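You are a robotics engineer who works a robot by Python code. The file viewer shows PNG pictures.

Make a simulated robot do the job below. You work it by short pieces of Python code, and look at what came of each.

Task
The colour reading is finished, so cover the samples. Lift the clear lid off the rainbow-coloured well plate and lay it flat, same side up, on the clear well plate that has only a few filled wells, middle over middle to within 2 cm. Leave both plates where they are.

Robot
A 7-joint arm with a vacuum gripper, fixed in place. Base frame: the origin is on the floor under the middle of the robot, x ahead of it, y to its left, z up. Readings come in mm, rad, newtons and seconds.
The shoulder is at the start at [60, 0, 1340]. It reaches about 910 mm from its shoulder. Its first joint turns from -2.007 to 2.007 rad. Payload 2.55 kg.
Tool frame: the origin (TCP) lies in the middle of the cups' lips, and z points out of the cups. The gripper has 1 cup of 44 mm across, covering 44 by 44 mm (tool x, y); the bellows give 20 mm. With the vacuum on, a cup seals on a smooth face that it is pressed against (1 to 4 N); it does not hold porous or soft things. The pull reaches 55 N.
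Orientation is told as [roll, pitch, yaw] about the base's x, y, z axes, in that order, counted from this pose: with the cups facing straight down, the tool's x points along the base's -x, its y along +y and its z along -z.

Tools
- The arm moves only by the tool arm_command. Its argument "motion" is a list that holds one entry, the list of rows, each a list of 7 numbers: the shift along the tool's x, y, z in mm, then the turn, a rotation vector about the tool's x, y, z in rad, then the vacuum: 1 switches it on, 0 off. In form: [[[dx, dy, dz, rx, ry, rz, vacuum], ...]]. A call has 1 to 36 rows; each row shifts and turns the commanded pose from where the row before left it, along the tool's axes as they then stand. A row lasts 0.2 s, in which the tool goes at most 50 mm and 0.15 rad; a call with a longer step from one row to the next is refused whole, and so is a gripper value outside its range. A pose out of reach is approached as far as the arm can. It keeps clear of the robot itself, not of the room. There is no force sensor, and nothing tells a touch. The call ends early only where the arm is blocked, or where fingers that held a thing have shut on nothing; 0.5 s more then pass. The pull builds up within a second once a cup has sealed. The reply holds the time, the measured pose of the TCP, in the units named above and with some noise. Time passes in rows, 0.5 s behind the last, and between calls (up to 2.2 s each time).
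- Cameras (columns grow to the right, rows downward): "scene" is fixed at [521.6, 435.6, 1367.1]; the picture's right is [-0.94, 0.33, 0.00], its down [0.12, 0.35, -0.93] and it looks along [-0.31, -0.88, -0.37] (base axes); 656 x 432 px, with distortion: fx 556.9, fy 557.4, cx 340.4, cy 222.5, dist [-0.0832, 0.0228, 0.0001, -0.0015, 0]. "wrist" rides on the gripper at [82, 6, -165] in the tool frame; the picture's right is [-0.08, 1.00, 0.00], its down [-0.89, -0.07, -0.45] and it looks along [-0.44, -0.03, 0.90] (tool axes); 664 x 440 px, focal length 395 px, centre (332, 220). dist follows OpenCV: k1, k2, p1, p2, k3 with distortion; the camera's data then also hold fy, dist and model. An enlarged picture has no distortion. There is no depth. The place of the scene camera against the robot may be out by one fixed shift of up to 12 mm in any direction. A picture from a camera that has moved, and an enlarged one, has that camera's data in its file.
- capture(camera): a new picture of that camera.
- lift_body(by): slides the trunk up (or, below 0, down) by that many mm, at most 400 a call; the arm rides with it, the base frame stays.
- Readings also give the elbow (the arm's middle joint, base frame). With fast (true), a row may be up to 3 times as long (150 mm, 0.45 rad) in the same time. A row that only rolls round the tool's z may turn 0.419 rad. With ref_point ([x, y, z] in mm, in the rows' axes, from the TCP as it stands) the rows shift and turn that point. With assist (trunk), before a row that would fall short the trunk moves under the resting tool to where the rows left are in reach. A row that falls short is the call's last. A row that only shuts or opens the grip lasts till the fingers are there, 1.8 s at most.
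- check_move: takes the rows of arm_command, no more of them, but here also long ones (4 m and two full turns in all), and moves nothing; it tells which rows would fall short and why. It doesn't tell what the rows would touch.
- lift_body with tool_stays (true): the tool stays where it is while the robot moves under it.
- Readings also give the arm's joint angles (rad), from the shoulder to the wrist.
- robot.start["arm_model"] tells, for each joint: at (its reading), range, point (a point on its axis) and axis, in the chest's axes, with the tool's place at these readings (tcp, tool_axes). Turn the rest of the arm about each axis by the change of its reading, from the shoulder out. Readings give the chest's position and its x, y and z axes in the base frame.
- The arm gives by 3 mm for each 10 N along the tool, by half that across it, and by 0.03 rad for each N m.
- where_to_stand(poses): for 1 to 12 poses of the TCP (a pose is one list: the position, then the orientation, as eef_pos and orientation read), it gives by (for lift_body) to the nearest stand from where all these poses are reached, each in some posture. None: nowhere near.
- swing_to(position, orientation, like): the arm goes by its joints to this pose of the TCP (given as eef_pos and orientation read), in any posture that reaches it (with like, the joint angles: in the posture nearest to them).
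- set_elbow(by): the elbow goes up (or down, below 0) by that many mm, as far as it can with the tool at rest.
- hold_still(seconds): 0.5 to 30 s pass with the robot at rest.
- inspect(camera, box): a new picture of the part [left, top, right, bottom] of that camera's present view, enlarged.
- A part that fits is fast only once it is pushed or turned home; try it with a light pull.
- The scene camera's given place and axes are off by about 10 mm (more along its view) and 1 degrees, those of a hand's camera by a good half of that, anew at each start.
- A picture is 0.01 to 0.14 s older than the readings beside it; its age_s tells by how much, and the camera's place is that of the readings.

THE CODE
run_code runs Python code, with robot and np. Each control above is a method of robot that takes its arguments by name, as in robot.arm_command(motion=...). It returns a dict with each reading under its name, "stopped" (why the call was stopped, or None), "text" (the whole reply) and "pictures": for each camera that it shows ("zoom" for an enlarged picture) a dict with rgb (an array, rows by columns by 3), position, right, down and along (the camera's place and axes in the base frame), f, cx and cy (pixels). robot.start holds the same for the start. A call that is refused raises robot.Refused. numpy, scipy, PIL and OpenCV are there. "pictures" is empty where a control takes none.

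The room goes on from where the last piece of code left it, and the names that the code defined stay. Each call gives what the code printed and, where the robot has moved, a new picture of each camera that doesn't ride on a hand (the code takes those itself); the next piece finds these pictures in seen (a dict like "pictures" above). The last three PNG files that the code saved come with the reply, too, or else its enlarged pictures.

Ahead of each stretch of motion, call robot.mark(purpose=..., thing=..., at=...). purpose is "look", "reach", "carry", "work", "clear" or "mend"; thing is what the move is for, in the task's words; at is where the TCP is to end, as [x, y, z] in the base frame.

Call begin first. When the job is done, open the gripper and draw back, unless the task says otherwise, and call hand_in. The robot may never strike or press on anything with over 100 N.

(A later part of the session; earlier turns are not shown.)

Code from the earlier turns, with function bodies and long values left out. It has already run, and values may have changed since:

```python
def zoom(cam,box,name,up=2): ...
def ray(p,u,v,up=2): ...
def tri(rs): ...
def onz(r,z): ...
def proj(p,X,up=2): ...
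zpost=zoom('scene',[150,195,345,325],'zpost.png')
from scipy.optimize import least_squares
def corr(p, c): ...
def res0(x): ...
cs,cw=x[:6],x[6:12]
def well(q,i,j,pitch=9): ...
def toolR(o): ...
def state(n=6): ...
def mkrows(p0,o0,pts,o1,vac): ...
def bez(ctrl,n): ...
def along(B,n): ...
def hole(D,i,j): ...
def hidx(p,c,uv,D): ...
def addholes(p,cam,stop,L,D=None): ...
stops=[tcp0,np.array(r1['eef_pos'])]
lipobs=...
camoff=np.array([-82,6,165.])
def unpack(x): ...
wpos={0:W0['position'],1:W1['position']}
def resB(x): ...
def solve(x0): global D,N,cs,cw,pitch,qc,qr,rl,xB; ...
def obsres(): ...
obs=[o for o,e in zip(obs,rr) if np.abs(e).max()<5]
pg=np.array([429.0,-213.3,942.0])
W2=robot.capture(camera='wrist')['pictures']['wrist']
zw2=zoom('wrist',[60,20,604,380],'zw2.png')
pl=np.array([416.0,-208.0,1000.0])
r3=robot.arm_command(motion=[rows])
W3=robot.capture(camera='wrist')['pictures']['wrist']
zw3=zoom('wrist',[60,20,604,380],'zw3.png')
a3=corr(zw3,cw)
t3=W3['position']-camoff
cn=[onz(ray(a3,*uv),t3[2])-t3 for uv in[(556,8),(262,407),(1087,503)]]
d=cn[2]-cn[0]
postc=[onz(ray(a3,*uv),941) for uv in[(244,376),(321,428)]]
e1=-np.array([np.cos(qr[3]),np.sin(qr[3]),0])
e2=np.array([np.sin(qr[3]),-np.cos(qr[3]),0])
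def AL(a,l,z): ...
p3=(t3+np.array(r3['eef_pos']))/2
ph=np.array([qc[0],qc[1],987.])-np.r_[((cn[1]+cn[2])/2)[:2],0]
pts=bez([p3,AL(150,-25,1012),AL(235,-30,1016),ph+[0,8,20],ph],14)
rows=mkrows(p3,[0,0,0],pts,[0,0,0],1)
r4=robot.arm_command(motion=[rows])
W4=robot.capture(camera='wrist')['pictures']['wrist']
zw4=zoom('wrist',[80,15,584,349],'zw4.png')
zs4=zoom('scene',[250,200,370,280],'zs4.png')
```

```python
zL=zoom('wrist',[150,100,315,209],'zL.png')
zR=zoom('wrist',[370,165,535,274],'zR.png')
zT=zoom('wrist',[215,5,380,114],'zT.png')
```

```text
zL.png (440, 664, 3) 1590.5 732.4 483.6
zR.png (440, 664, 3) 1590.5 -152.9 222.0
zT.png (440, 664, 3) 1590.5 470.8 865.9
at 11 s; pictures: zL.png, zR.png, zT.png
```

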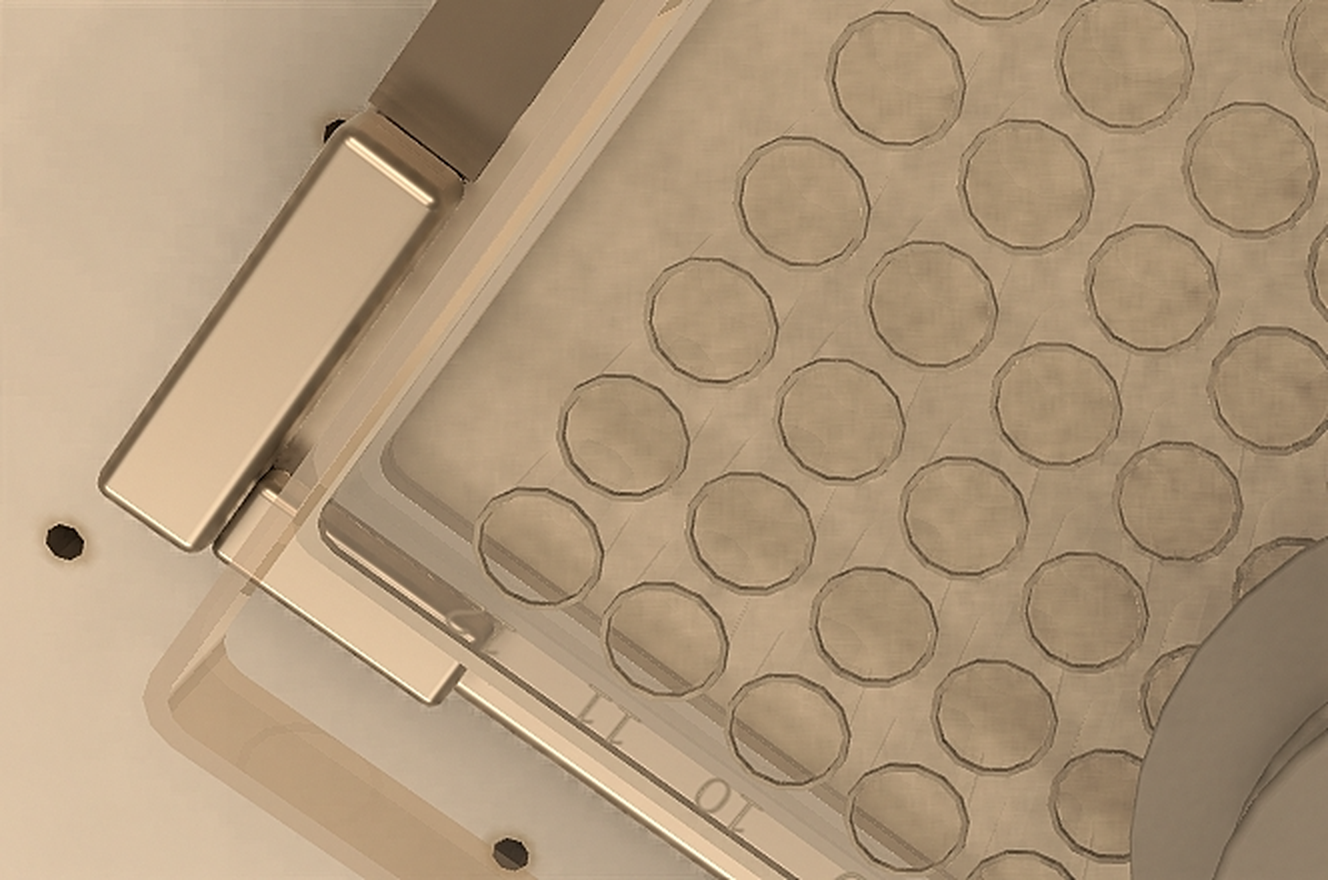

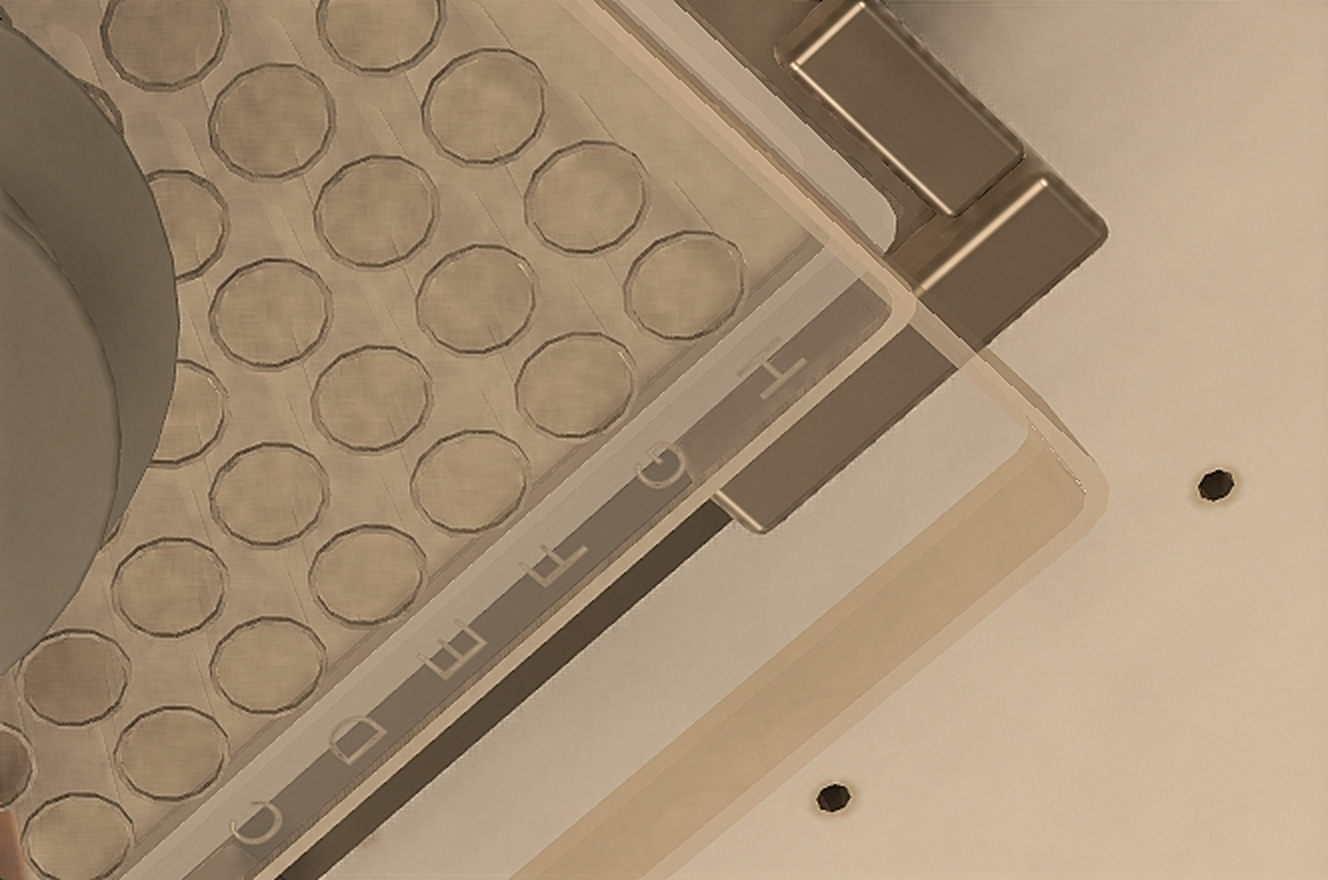

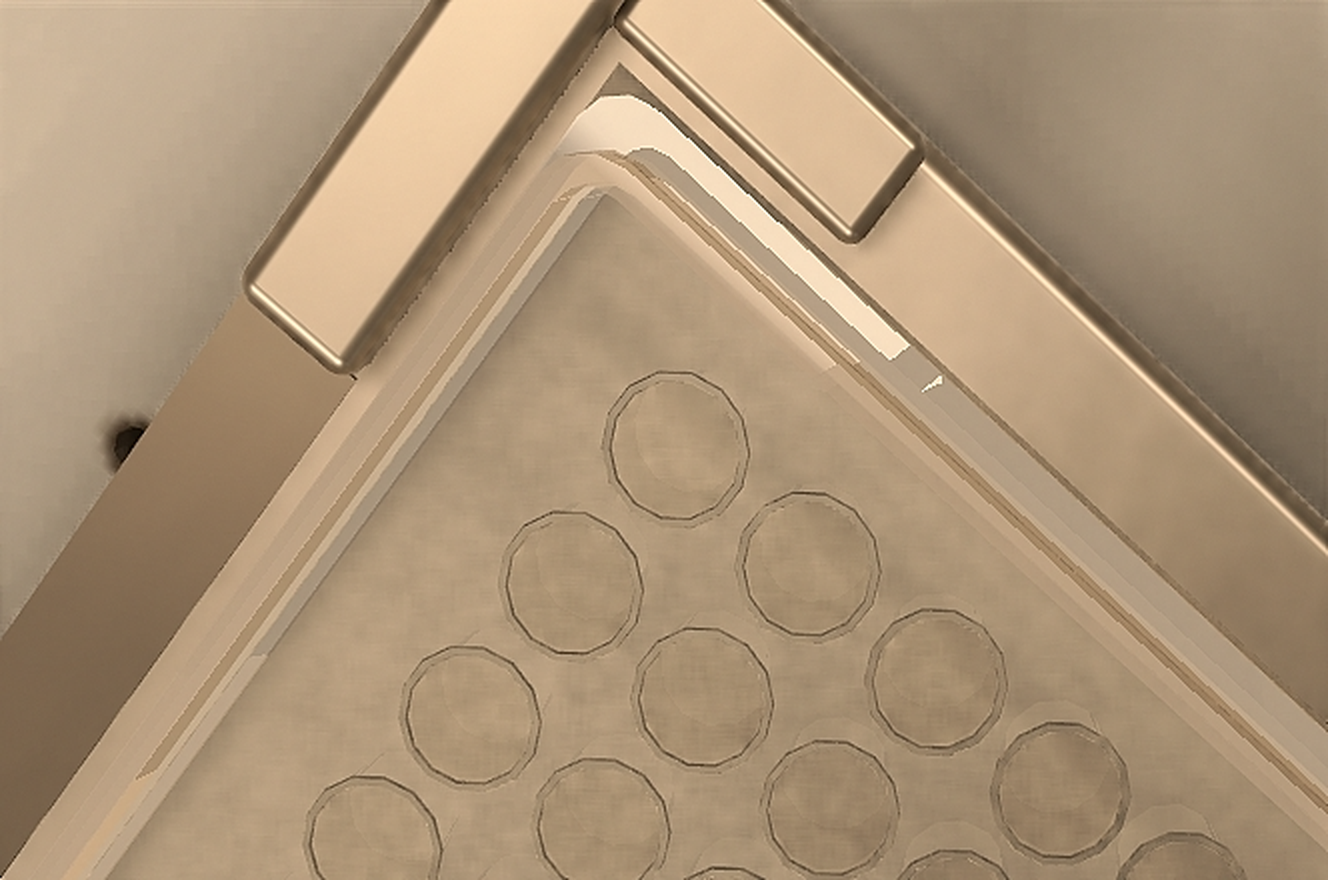

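```python
stops.append(np.array(r4['eef_pos']));wpos[2]=W4['position']
for k,uv in {(7,11):(577,118),(0,11):(361,402),(7,0):(988,489),(1,0):(790,668),(7,5):(818,335),(4,11):(478,248),(4,0):(884,583)}.items(): obs.append((zw4,'w',2,'c',k,uv))
addholes(zw4,'w',2,[(130,142),(44,288),(205,400),(124,518),(51,623),(266,609),(189,706),(396,693),(315,782),(515,771),(433,852),(955,74),(1083,208),(1197,330),(1301,439),(1242,51),(1161,553),(1036,655),(923,748),(1132,736),(1257,642),(1019,821),(821,832)],D)
lipobs.append((zs4,'s',2,[(510,285),(518,264),(540,249),(530,310),(580,328),(640,333),(700,326),(755,306),(781,281),(779,260),(755,240)]))
solve(np.r_[xB,np.zeros(6)])
for o,e in zip(obs,obsres()):
    if np.abs(e).max()>2: print(o[1:],e)
def wc(p,st):
    q=corr(p,cw+np.r_[0,0,0,N[st][3:]]);q['position']=q['position']+N[st][:3];return q
T4=wpos[2]+N[2][:3]-camoff
e1=-np.array([np.cos(qc[3]),np.sin(qc[3]),0]);e2=np.array([np.sin(qc[3]),-np.cos(qc[3]),0])
def loc(Xp): return np.array([(Xp-qc[:3])@e1,(Xp-qc[:3])@e2,Xp[2]])
print('tcp',loc(T4))
print('lid top edges (wrist)')
for p,uv in[(zL,(180,750)),(zL,(360,878)),(zw4,(620,722)),(zL,(160,660)),(zL,(225,568)),(zR,(1085,538)),(zR,(660,878)),(zw4,(795,833)),(zR,(1095,462)),(zL,(143,700)),(zR,(1109,492)),(zT,(585,153))]: print(uv,loc(onz(ray(wc(p,2),*uv),T4[2])))
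print('rim (wrist)')
for p,uv in[(zL,(319,521)),(zR,(891,305)),(zL,(297,525)),(zR,(914,308)),(zL,(790,874)),(zR,(280,875))]: print(uv,loc(onz(ray(wc(p,2),*uv),qc[2])))
b=corr(zs4,cs)
print('scene lid');[print(uv,loc(onz(ray(b,*uv),T4[2]))) for uv in[(224,376),(1043,193),(690,472),(400,250),(850,151),(450,424)]]
print('scene rim');[print(uv,loc(onz(ray(b,*uv),qc[2]))) for uv in[(261,490),(1040,308),(700,586)]]
print('tri lid H1 corner',tri([ray(wc(zR,2),1109,492),ray(b,690,471)]), 'H12',tri([ray(wc(zT,2),585,153),ray(b,1043,193)]))
# rainbow plate as seen with the lid seated on it
a2=corr(zw2,cw);t2=W2['position']-camoff
g=least_squares(lambda q:np.concatenate([proj(a2,well(q,*k,pitch))-v for k,v in {(7,11):(581,134),(0,11):(362,416),(7,0):(996,500),(1,0):(794,675)}.items()]),qr)
print('seated: plate-tcp',g.x[:3]-t2,np.degrees(g.x[3]),' now',qc[:3]-T4,np.degrees(qc[3]))
print('lid at pick',(onz(ray(a2,264,408),t2[2])+onz(ray(a2,1087,504),t2[2]))/2-t2)
```

```text
cost 38.92201421827675 317 2.5167029820723243
[ 0.52 -6.32 -4.05] [-0.97 -0.74 -0.21] [-3.17  3.4   9.61] [-0.7  -0.05 -0.35] 22.413092427452604 8.999918013586983
deck [ 433.37 -132.55  930.29    0.79   37.49] 45.03737987996941
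rainbow [ 429.59 -213.98  944.11] 45.01819027060845 [0.55 0.57 0.6 ]
clear [ 278.29 -453.79  965.98] 45.00788169241761 [0.79 0.8  0.57]
tcp 0 [ 397.59   16.83 1198.25] [ 397.8   17.2 1198.3]
tcp 1 [ 427.2  -212.52 1000.26] [ 425.9 -212.3 1000.9]
tcp 2 [ 281.1  -452.56  987.21] [ 281.5 -453.1  987.8]
tcp [ -2.86   1.13 987.21]
lid top edges (wrist)
(180, 750) [ 57.53  43.95 987.21]
(360, 878) [ 46.08  44.17 987.21]
(620, 722) [-22.19  42.88 987.21]
(160, 660) [ 61.01  40.07 987.21]
(225, 568) [ 61.06  33.27 987.21]
(1085, 538) [-66.86 -38.39 987.21]
(660, 878) [-66.32  -7.2  987.21]
(795, 833) [-65.85  41.05 987.21]
(1095, 462) [-63.4  -41.79 987.21]
(143, 700) [ 60.53  42.69 987.21]
(1109, 492) [-65.51 -41.11 987.21]
(585, 153) [ 59.92 -40.95 987.21]
rim (wrist)
(319, 521) [ 60.04  38.72 965.98]
(891, 305) [-60.17 -38.85 965.98]
(297, 525) [ 60.9   39.79 965.98]
(914, 308) [-61.4  -39.64 965.98]
(790, 874) [ 25.55  39.46 965.98]
(280, 875) [-62.13  15.74 965.98]
scene lid
(224, 376) [-66.34  42.02 987.21]
(1043, 193) [ 60.33 -40.71 987.21]
(690, 472) [-65.75 -41.88 987.21]
(400, 250) [ -9.48  44.25 987.21]
(850, 151) [ 63.07  -2.28 987.21]
(450, 424) [-66.52   0.29 987.21]
scene rim
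(261, 490) [-61.7   39.26 965.98]
(1040, 308) [ 60.08 -40.3  965.98]
(700, 586) [-61.73 -40.94 965.98]
tri lid H1 corner (array([ 295.24, -378.32,  987.21]), [np.float64(0.27766051928451946), np.float64(0.27766051928449964)]) H12 (array([ 206.99, -467.2 ,  987.41]), [np.float64(0.024239237759856806), np.float64(0.024239237759908987)])
seated: plate-tcp [ 1.24 -0.16 -1.41] 44.97996898555294  now [ -2.82  -1.22 -21.24] 45.00788169241761
lid at pick [ 0.22 -0.21  0.  ]
at 11 s; pictures: none, as the robot has not moved
```

```python
p5=T4+2.3*e1-0.9*e2;p5[2]=977.5
pts=bez([T4,[p5[0],p5[1],983],p5],4)
r5=robot.arm_command(motion=[mkrows(T4,[0,0,0],pts,[0,0,0],1)]);print(r5['text'],p5)
W5=robot.capture(camera='wrist')['pictures']['wrist'];print(W5['position']-camoff)
zL5=zoom('wrist',[150,100,315,209],'zL5.png')
zR5=zoom('wrist',[370,165,535,274],'zR5.png')
zs5=zoom('scene',[250,200,370,280],'zs5.png')
```

```text
time: 12.6
eef_pos: [279.1, -453.9, 976.5]
orientation: [-0.001, 0.002, 0.0]
joint angles: [1.117, 0.976, 0.073, 1.426, -0.003, 0.668, -1.115]
elbow: [185.2, -256.5, 1473.8]
joints allow a turn about the tool's z of: [4.014, -1.745]
trunk travel left (down, up): [-892.0, 98.0]
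chest position: [-2.3, 2.9, 1340.0]
chest axes: [[1.0, 0.0, 0.0017], [0.0, 1.0, -0.0023], [-0.0017, 0.0023, 1.0]] [ 278.84 -453.55  977.5 ]
[ 280.4 -453.9  976.3]
zL5.png (440, 664, 3) 1590.5 732.4 483.6
zR5.png (440, 664, 3) 1590.5 -152.9 222.0
zs5.png (437, 656, 3) 3038.5 494.2 122.7
at 13 s; pictures: scene, zL5.png, zR5.png, zs5.png
```

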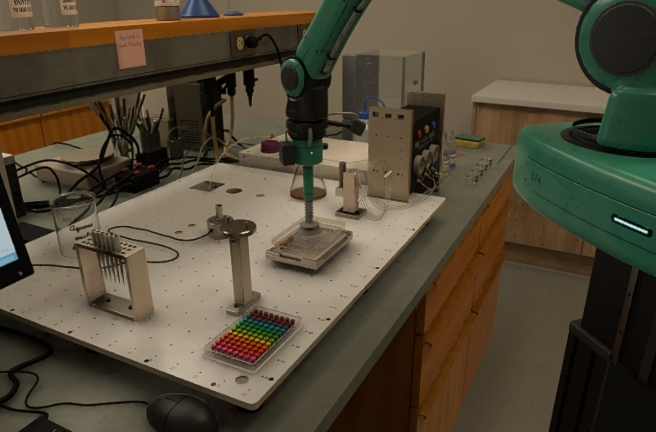

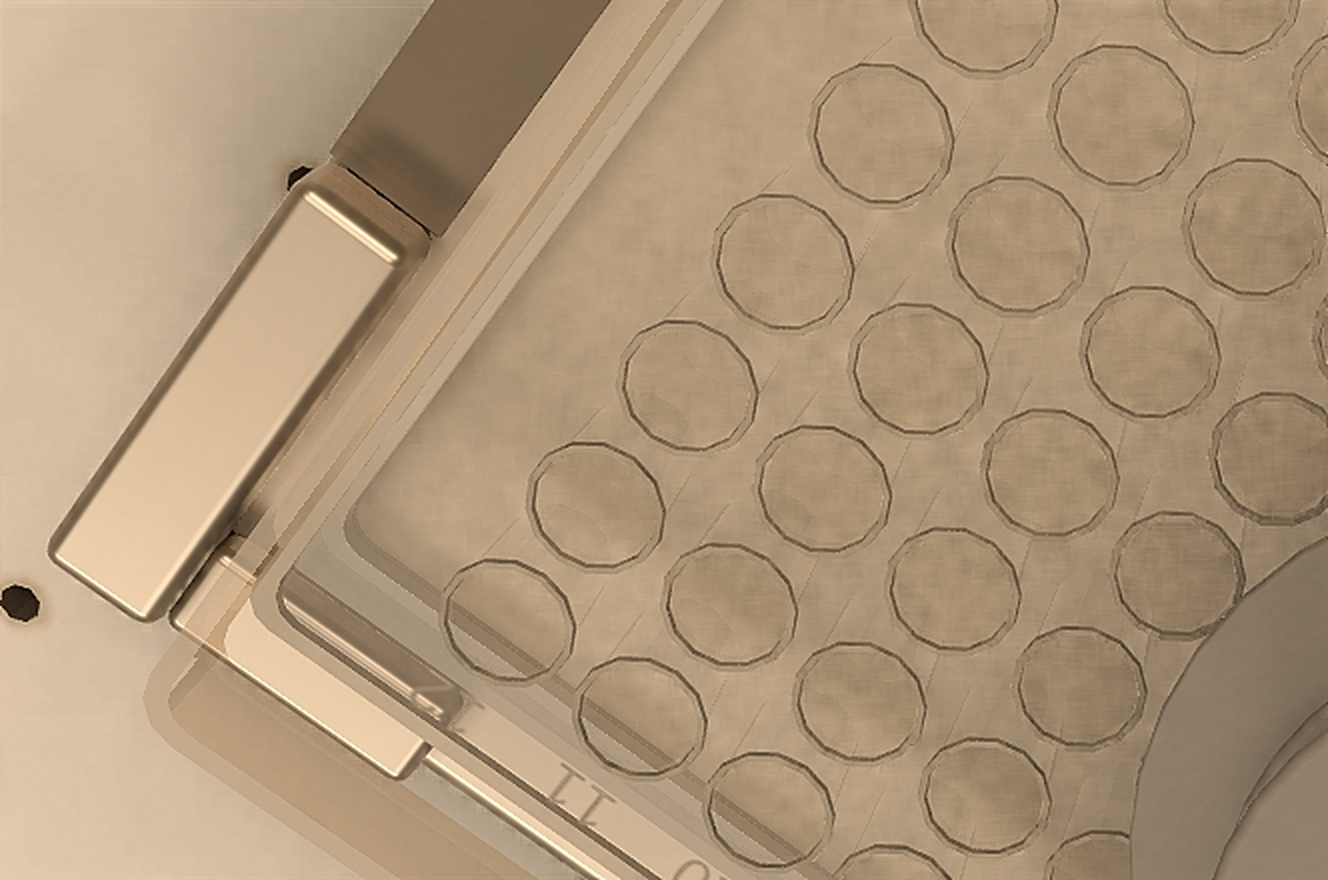

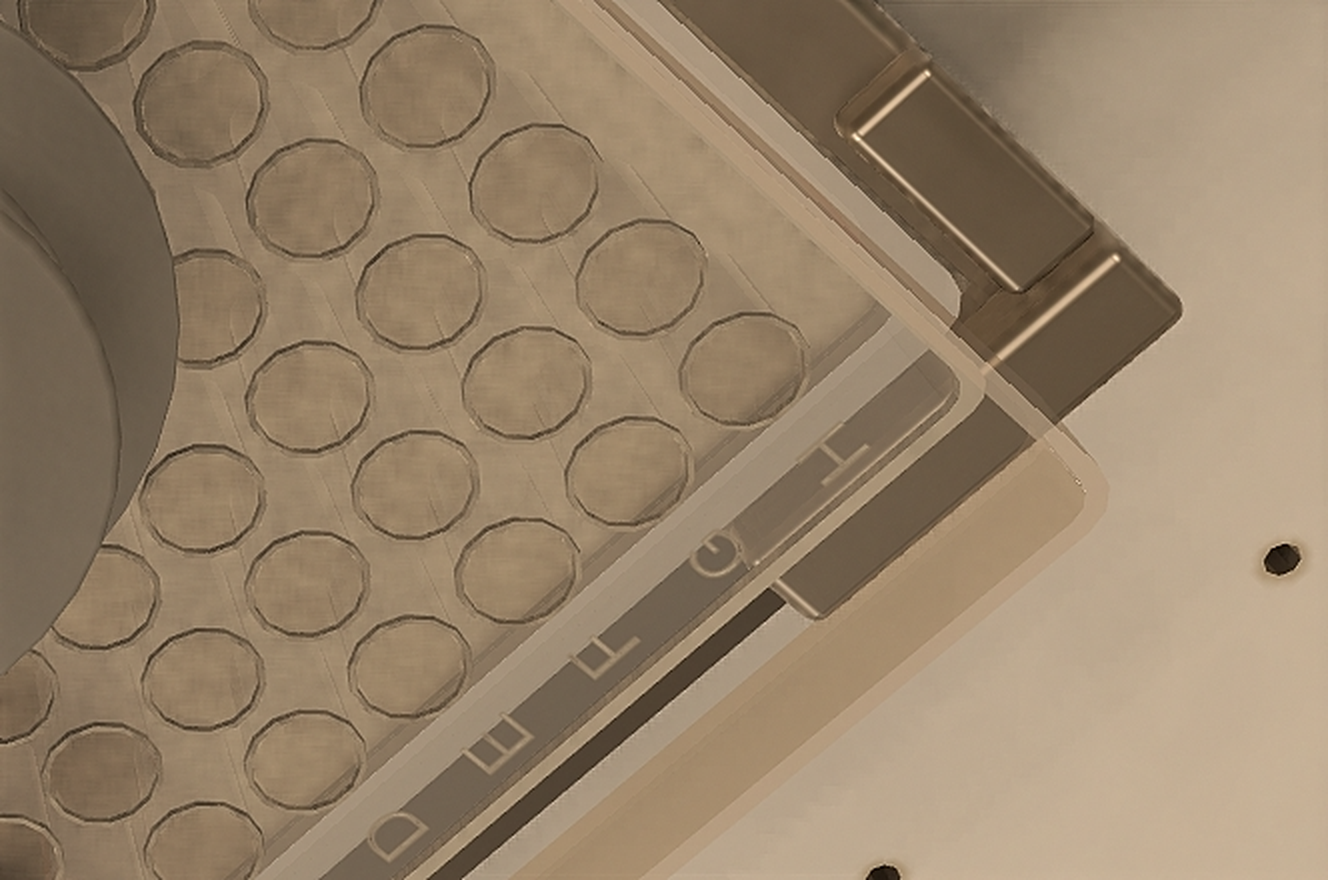

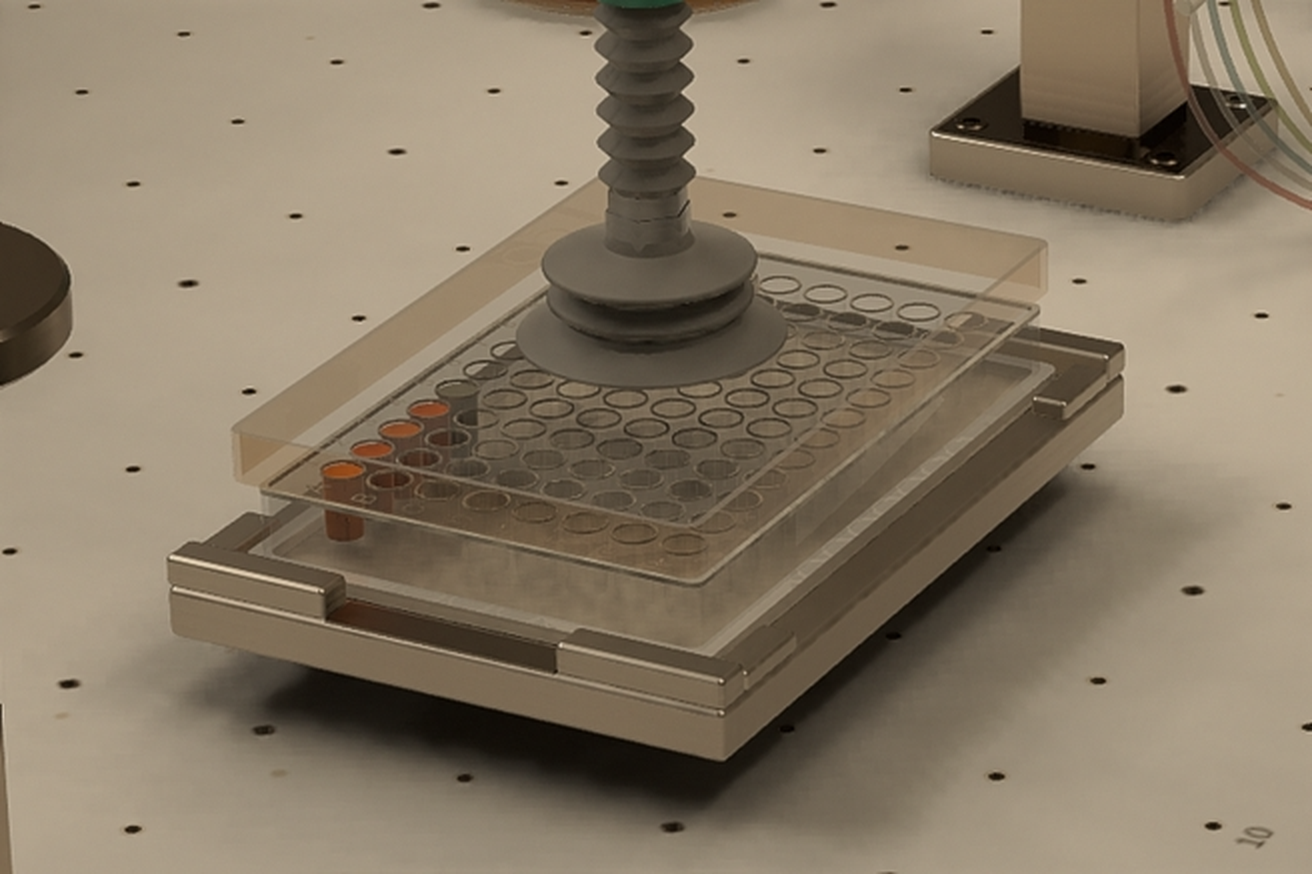

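```python
def shift_from(L):
    # translation of the tool since stop 4, from wells in zL/zR-like pictures
    def f(d):
        out=[]
        for p,k,uv in L:
            q=wc(p,2);q['position']=q['position']+d;out+=list(proj(q,well(qc,*k,pitch))-uv)
        return out
    g=least_squares(f,np.zeros(3));return g.x,np.array(g.fun)
d4,e=shift_from([(zL,(0,11),(539,547)),(zL,(4,11),(896,78)),(zL,(0,8),(908,818)),(zR,(7,0),(686,286)),(zR,(2,0),(173,754)),(zR,(7,2),(485,107))]);print(d4,e)
d5,e=shift_from([(zL,(0,11),(508,621)),(zL,(4,11),(882,134)),(zL,(0,9),(769,811)),(zR,(7,0),(744,369)),(zR,(3,0),(305,760)),(zR,(7,3),(428,87))]);print(d5,e)
dd=d5-d4;print('moved',dd,'offset now',-2.35+dd@e1,0.8+dd@e2,T4[2]+dd[2])
b=corr(zs5,cs)
c=[loc(onz(ray(b,*uv),T4[2]+dd[2])) for uv in[(231,429),(1047,244)]];print(c,np.mean(c,0))
```

```text
[-0.18 -0.09  0.04] [-0.16 -0.52  0.38  1.56 -1.1  -0.47  0.45  0.27 -1.14 -1.14  1.41  0.06]
[ -1.07  -0.83 -10.01] [-0.08 -0.58 -0.58  1.17  0.01 -1.06  0.47  0.44  0.03 -0.64  0.21  0.5 ]
moved [ -0.88  -0.74 -10.06] offset now -1.2035723950528614 0.696120927198708 977.1554620468758
[array([-64.46,  42.51, 977.16]), array([ 62.1 , -40.63, 977.16])] [ -1.18   0.94 977.16]
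at 13 s; pictures: none, as the robot has not moved
```

```python
T5=T4+dd
pts=T5+np.array([[-1.35,-.3,-.2],[-1.35,-.3,-.7],[-1.35,-.3,-2.2],[-1.35,-.3,-5],[-1.35,-.3,-8],[-1.35,-.3,-9.9]])
r6=robot.arm_command(motion=[mkrows(T5,[0,0,0],pts,[0,0,0],1)]);print(r6['text'],pts[-1])
zL6=zoom('wrist',[150,100,315,209],'zL6.png')
zR6=zoom('wrist',[370,165,535,274],'zR6.png')
zs6=zoom('scene',[250,200,370,280],'zs6.png')
```

```text
time: 14.1
eef_pos: [277.8, -454.4, 967.0]
orientation: [-0.001, -0.002, 0.002]
joint angles: [1.124, 0.998, 0.079, 1.412, 0.0, 0.654, -1.124]
elbow: [179.5, -258.3, 1468.1]
joints allow a turn about the tool's z of: [4.014, -1.745]
trunk travel left (down, up): [-892.0, 98.0]
chest position: [-2.4, 3.0, 1340.1]
chest axes: [[1.0, 0.0, 0.0017], [0.0, 1.0, -0.0024], [-0.0017, 0.0024, 1.0]] [ 278.87 -453.6   967.26]
zL6.png (440, 664, 3) 1590.5 732.4 483.6
zR6.png (440, 664, 3) 1590.5 -152.9 222.0
zs6.png (437, 656, 3) 3038.5 494.2 122.7
at 14 s; pictures: scene, zL6.png, zR6.png, zs6.png
```

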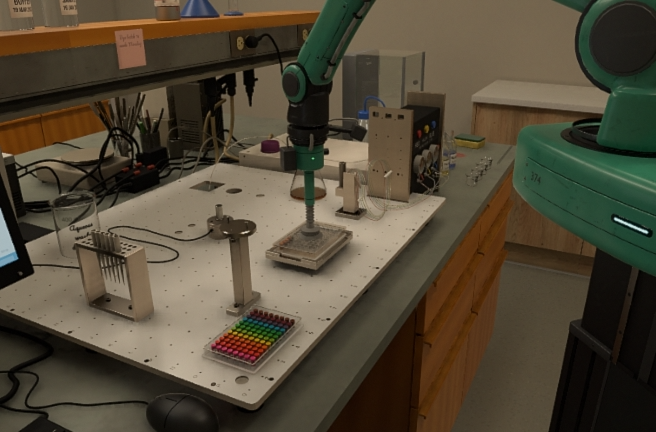

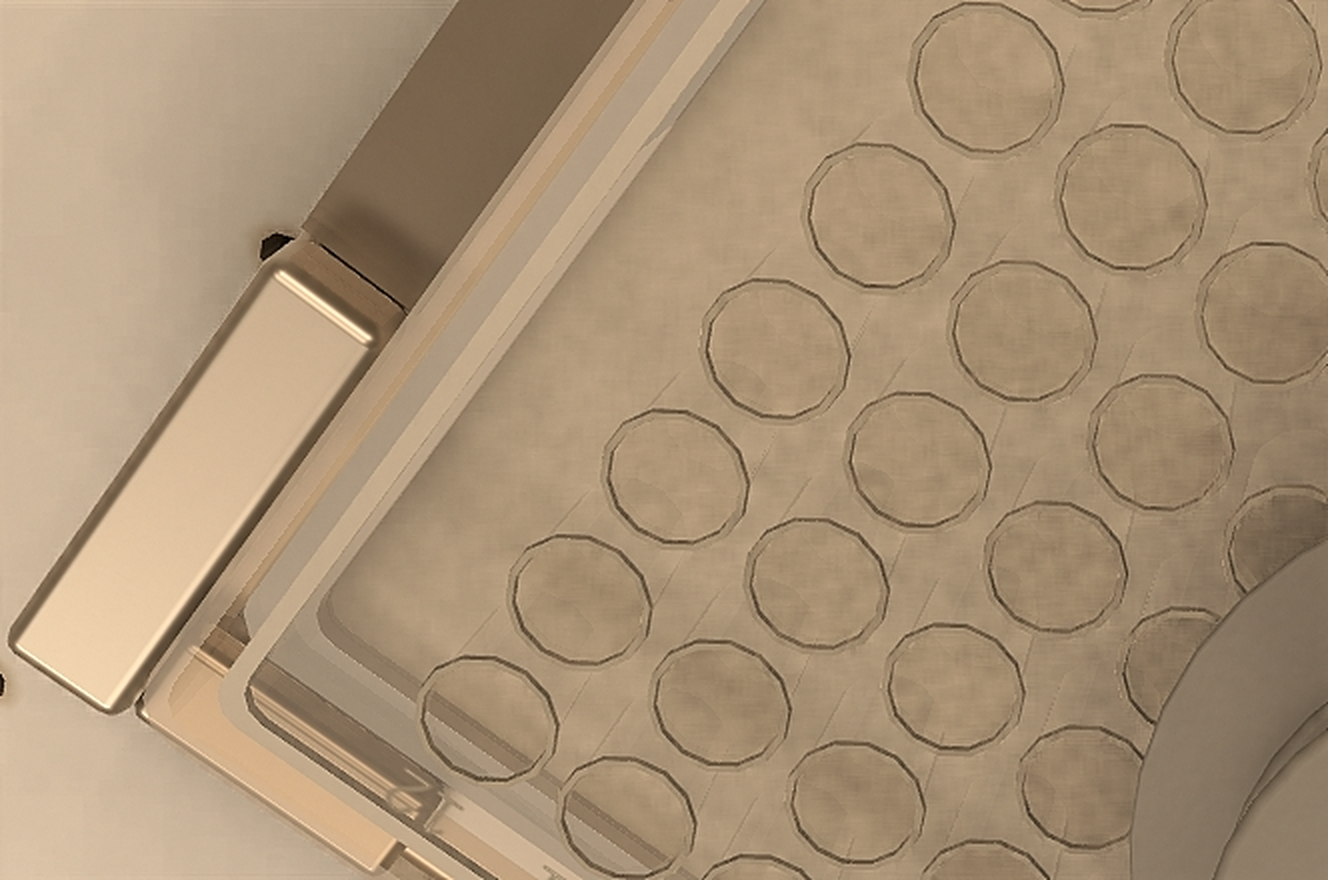

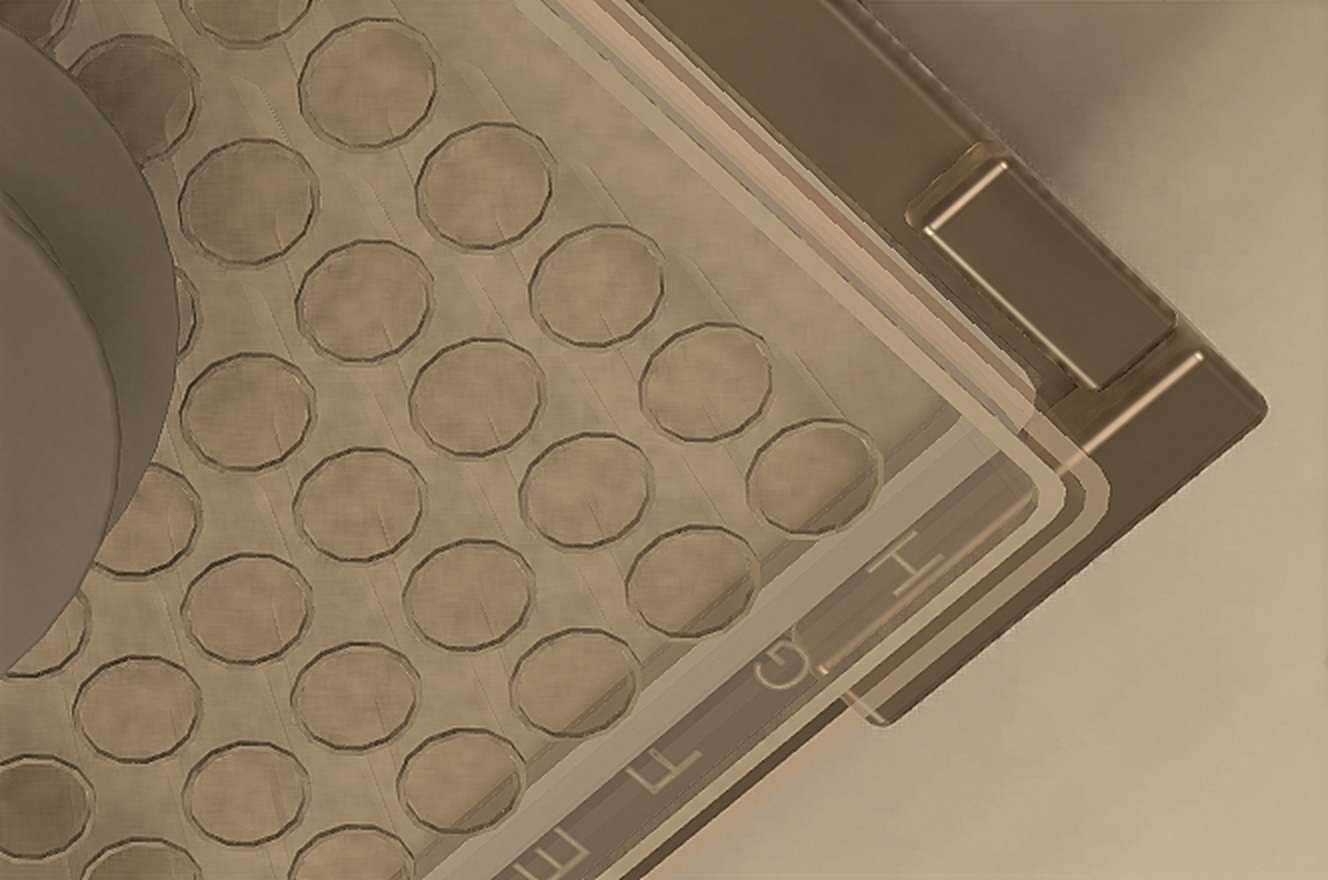

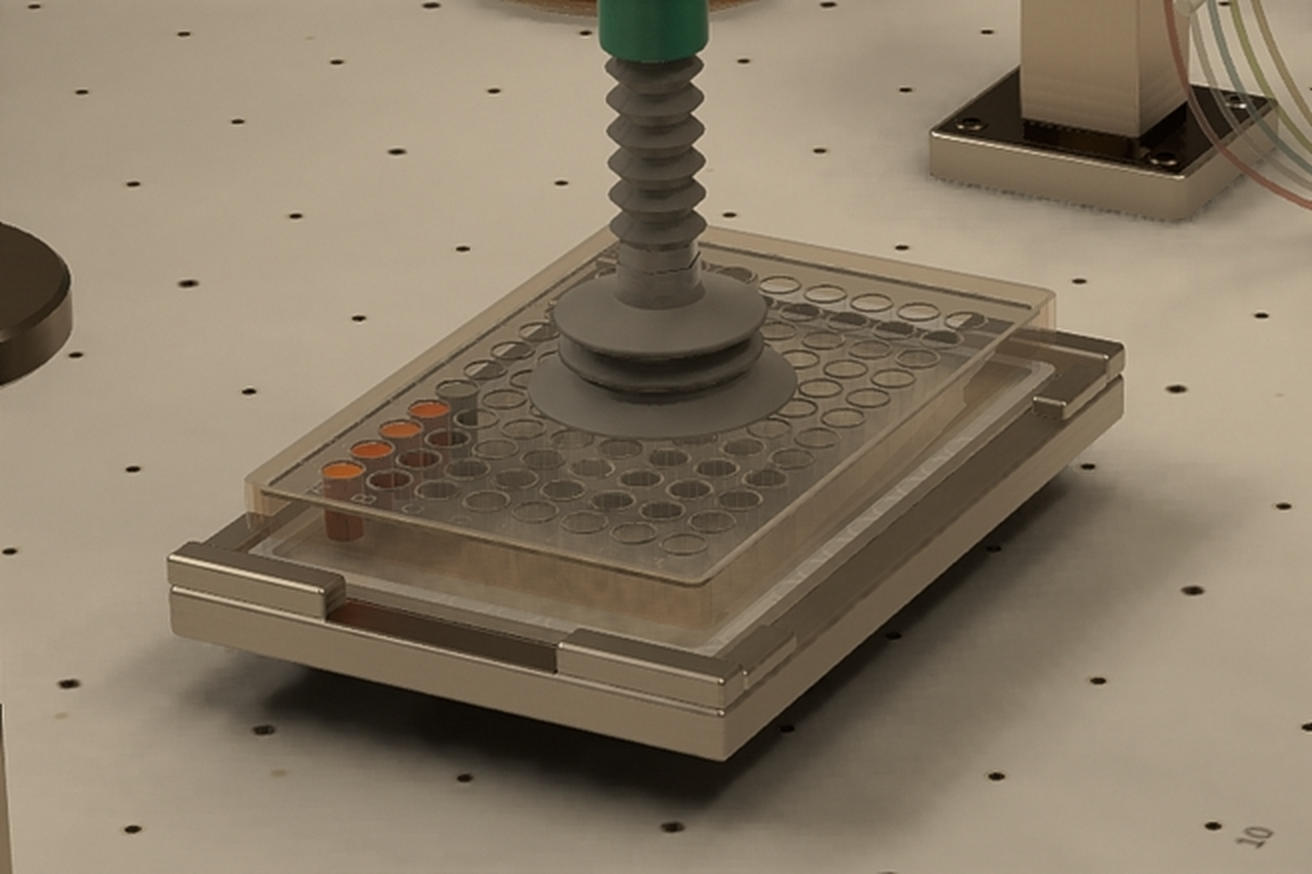

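```python
T6=np.array(r6['eef_pos']);pu=T6+[0,0,130]
robot.mark(purpose='clear',thing='clear lid',at=pu.tolist())
rows=[[0,0,0,0,0,0,0]]*4+mkrows(T6,[0,0,0],bez([T6,pu],8),[0,0,0],0)
r7=robot.arm_command(motion=[rows]);print(r7['text'])
zw7=zoom('wrist',[180,0,484,201],'zw7.png')
zs7=zoom('scene',[250,200,370,280],'zs7.png')
zr7=zoom('scene',[175,275,330,378],'zr7.png')
```

```text
time: 17.7
eef_pos: [277.3, -454.1, 1095.9]
orientation: [0.001, -0.002, 0.0]
joint angles: [1.126, 0.728, 0.023, 1.52, 0.002, 0.867, -1.127]
elbow: [160.8, -214.1, 1547.1]
joints allow a turn about the tool's z of: [4.014, -1.745]
trunk travel left (down, up): [-892.0, 98.0]
chest position: [0.2, -0.7, 1341.4]
chest axes: [[1.0, 0.0, -0.0001], [0.0, 1.0, 0.0007], [0.0001, -0.0007, 1.0]]
zw7.png (440, 664, 3) 863.3 332.0 480.5
zs7.png (437, 656, 3) 3038.5 494.2 122.7
zr7.png (437, 656, 3) 2324.0 698.7 -219.2
at 18 s; pictures: scene, zw7.png, zs7.png, zr7.png
```

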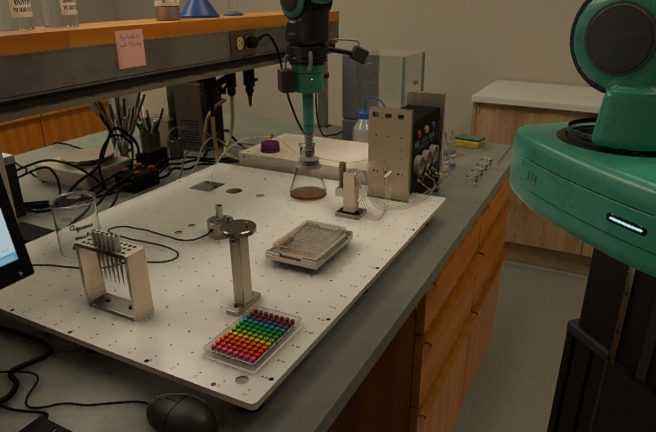

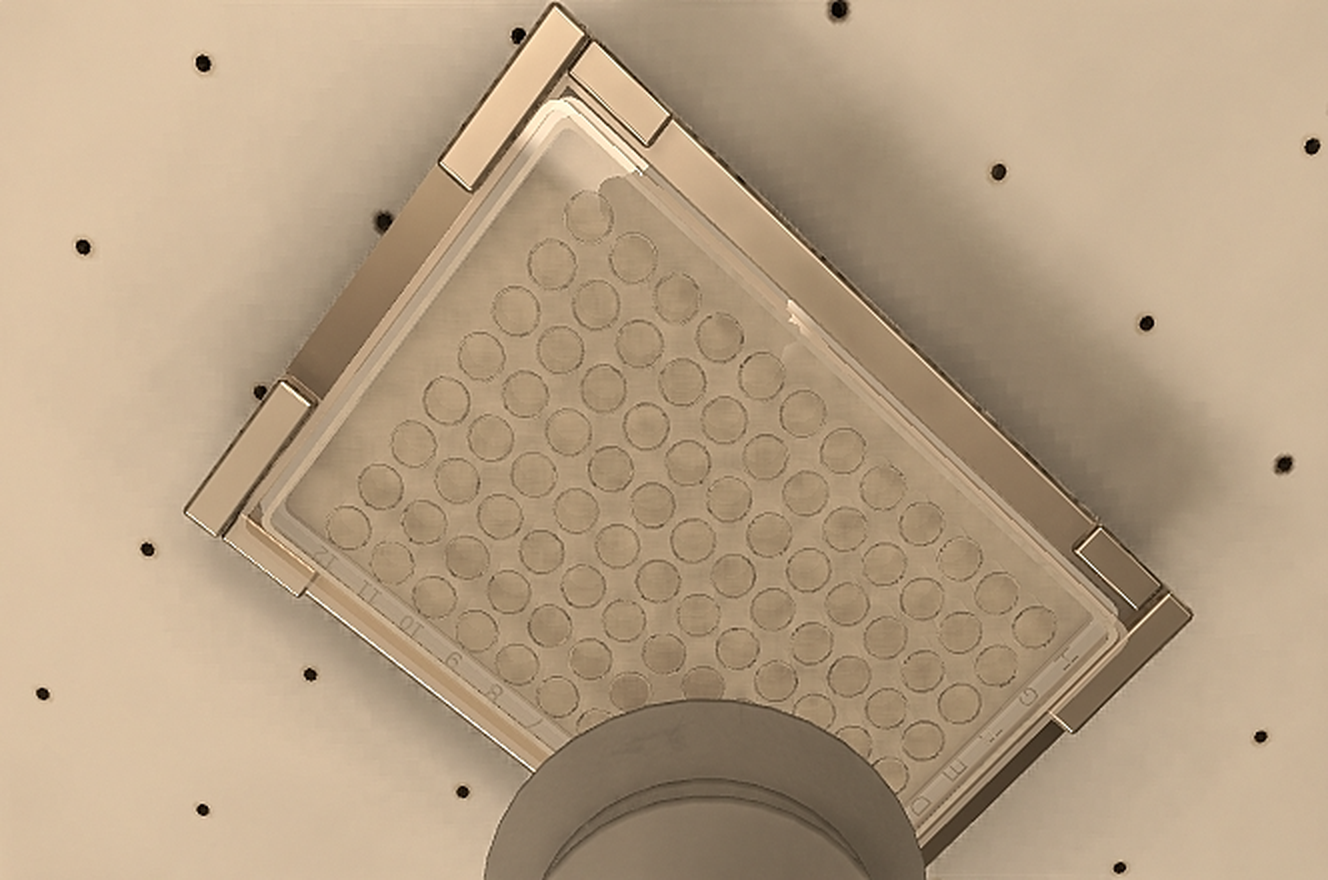

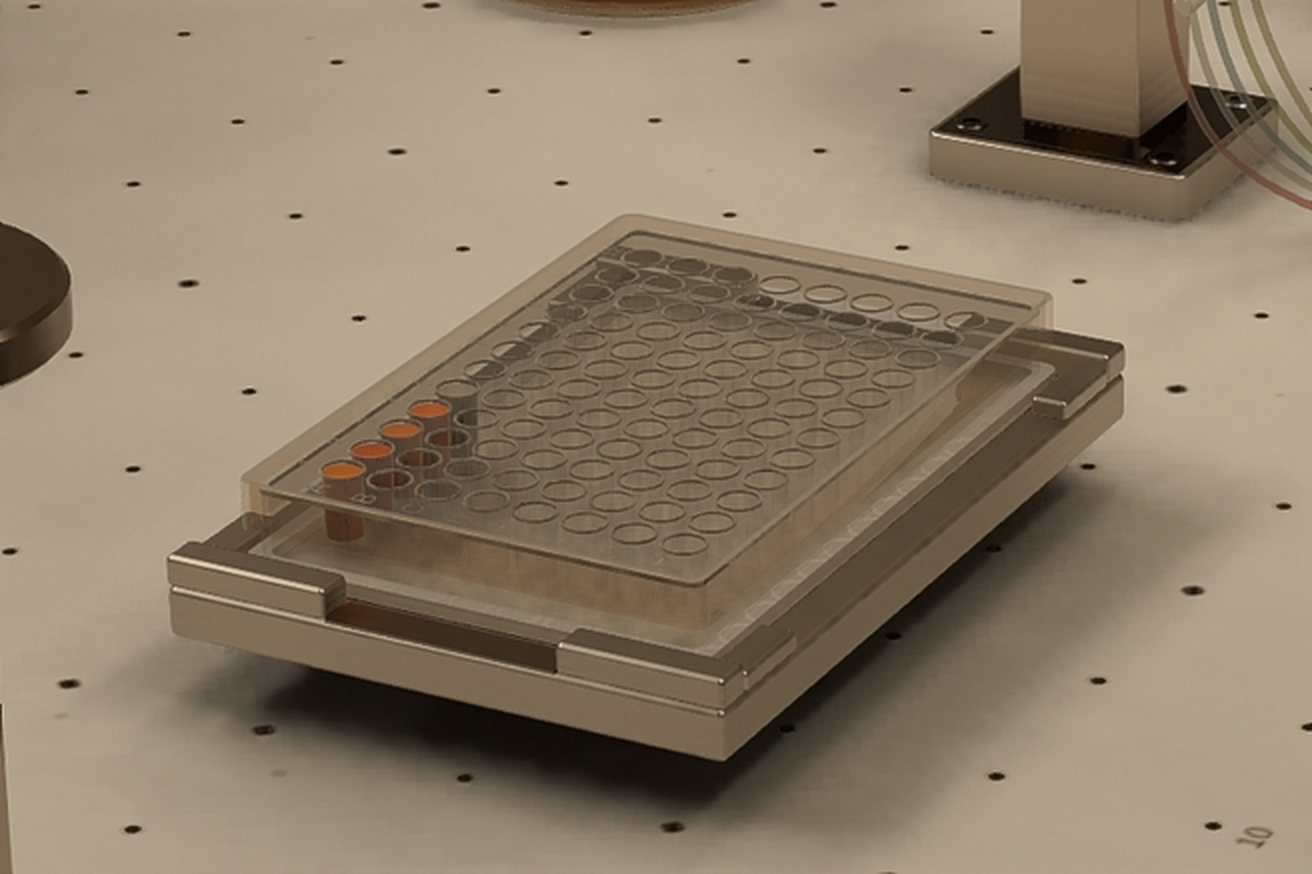

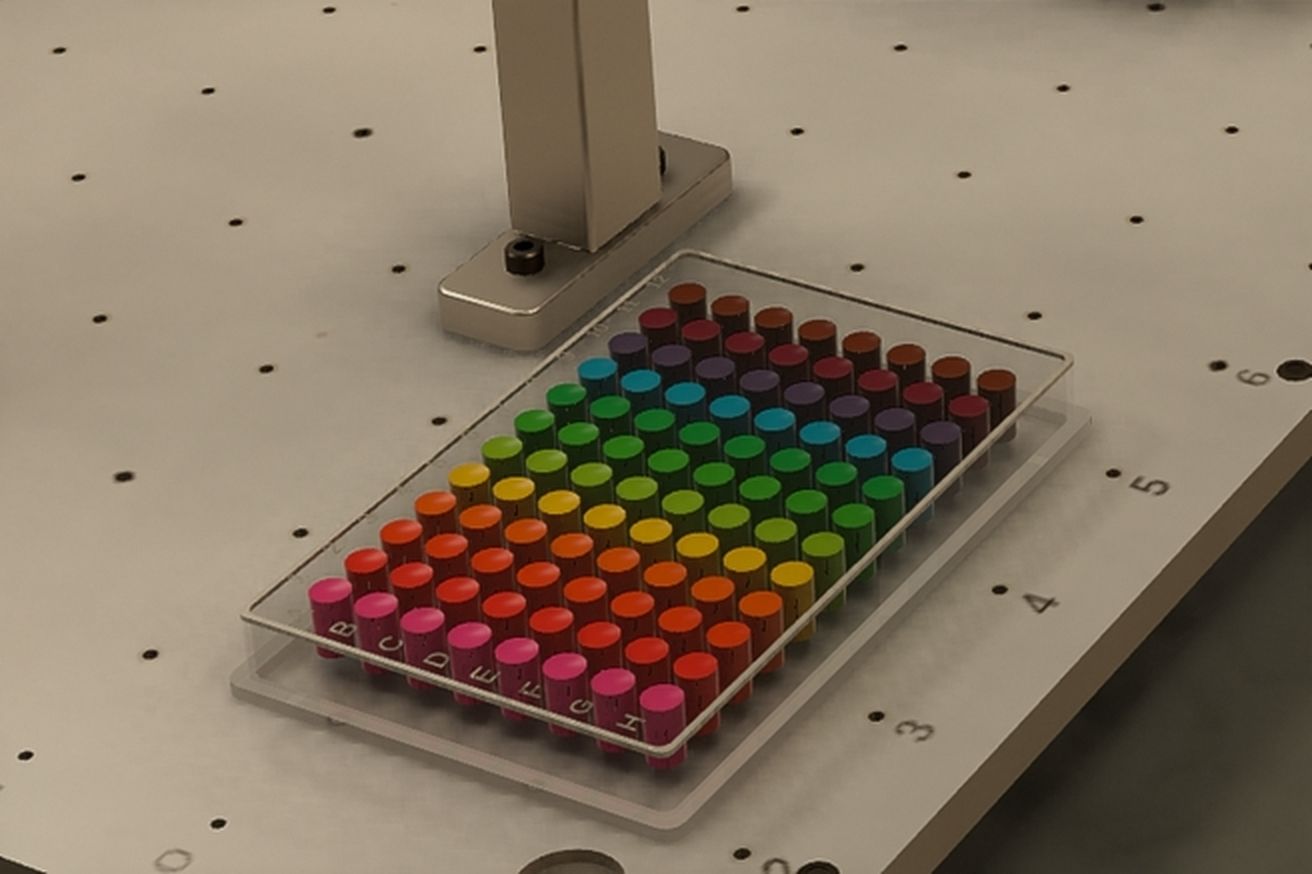

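```python
b=corr(zs7,cs)
c=[loc(onz(ray(b,*uv),967.6)) for uv in[(241,478),(1053,294)]];print('lid middle vs plate',np.mean(c,0))
b=corr(zr7,cs)
for u0,u1 in[((316,588),(330,590)),((648,694),(662,697)),((983,378),(996,380))]:
    print(onz(ray(b,*u1),qr[2])-onz(ray(b,*u0),qr[2]))
```

```text
lid middle vs plate [  0.48   0.68 967.6 ]
[-2.03  1.26  0.  ]
[-1.88  1.43  0.  ]
[-1.94  1.32  0.  ]
at 18 s; pictures: none, as the robot has not moved
```

Request:
hand_in()

```text
Handed in.
```

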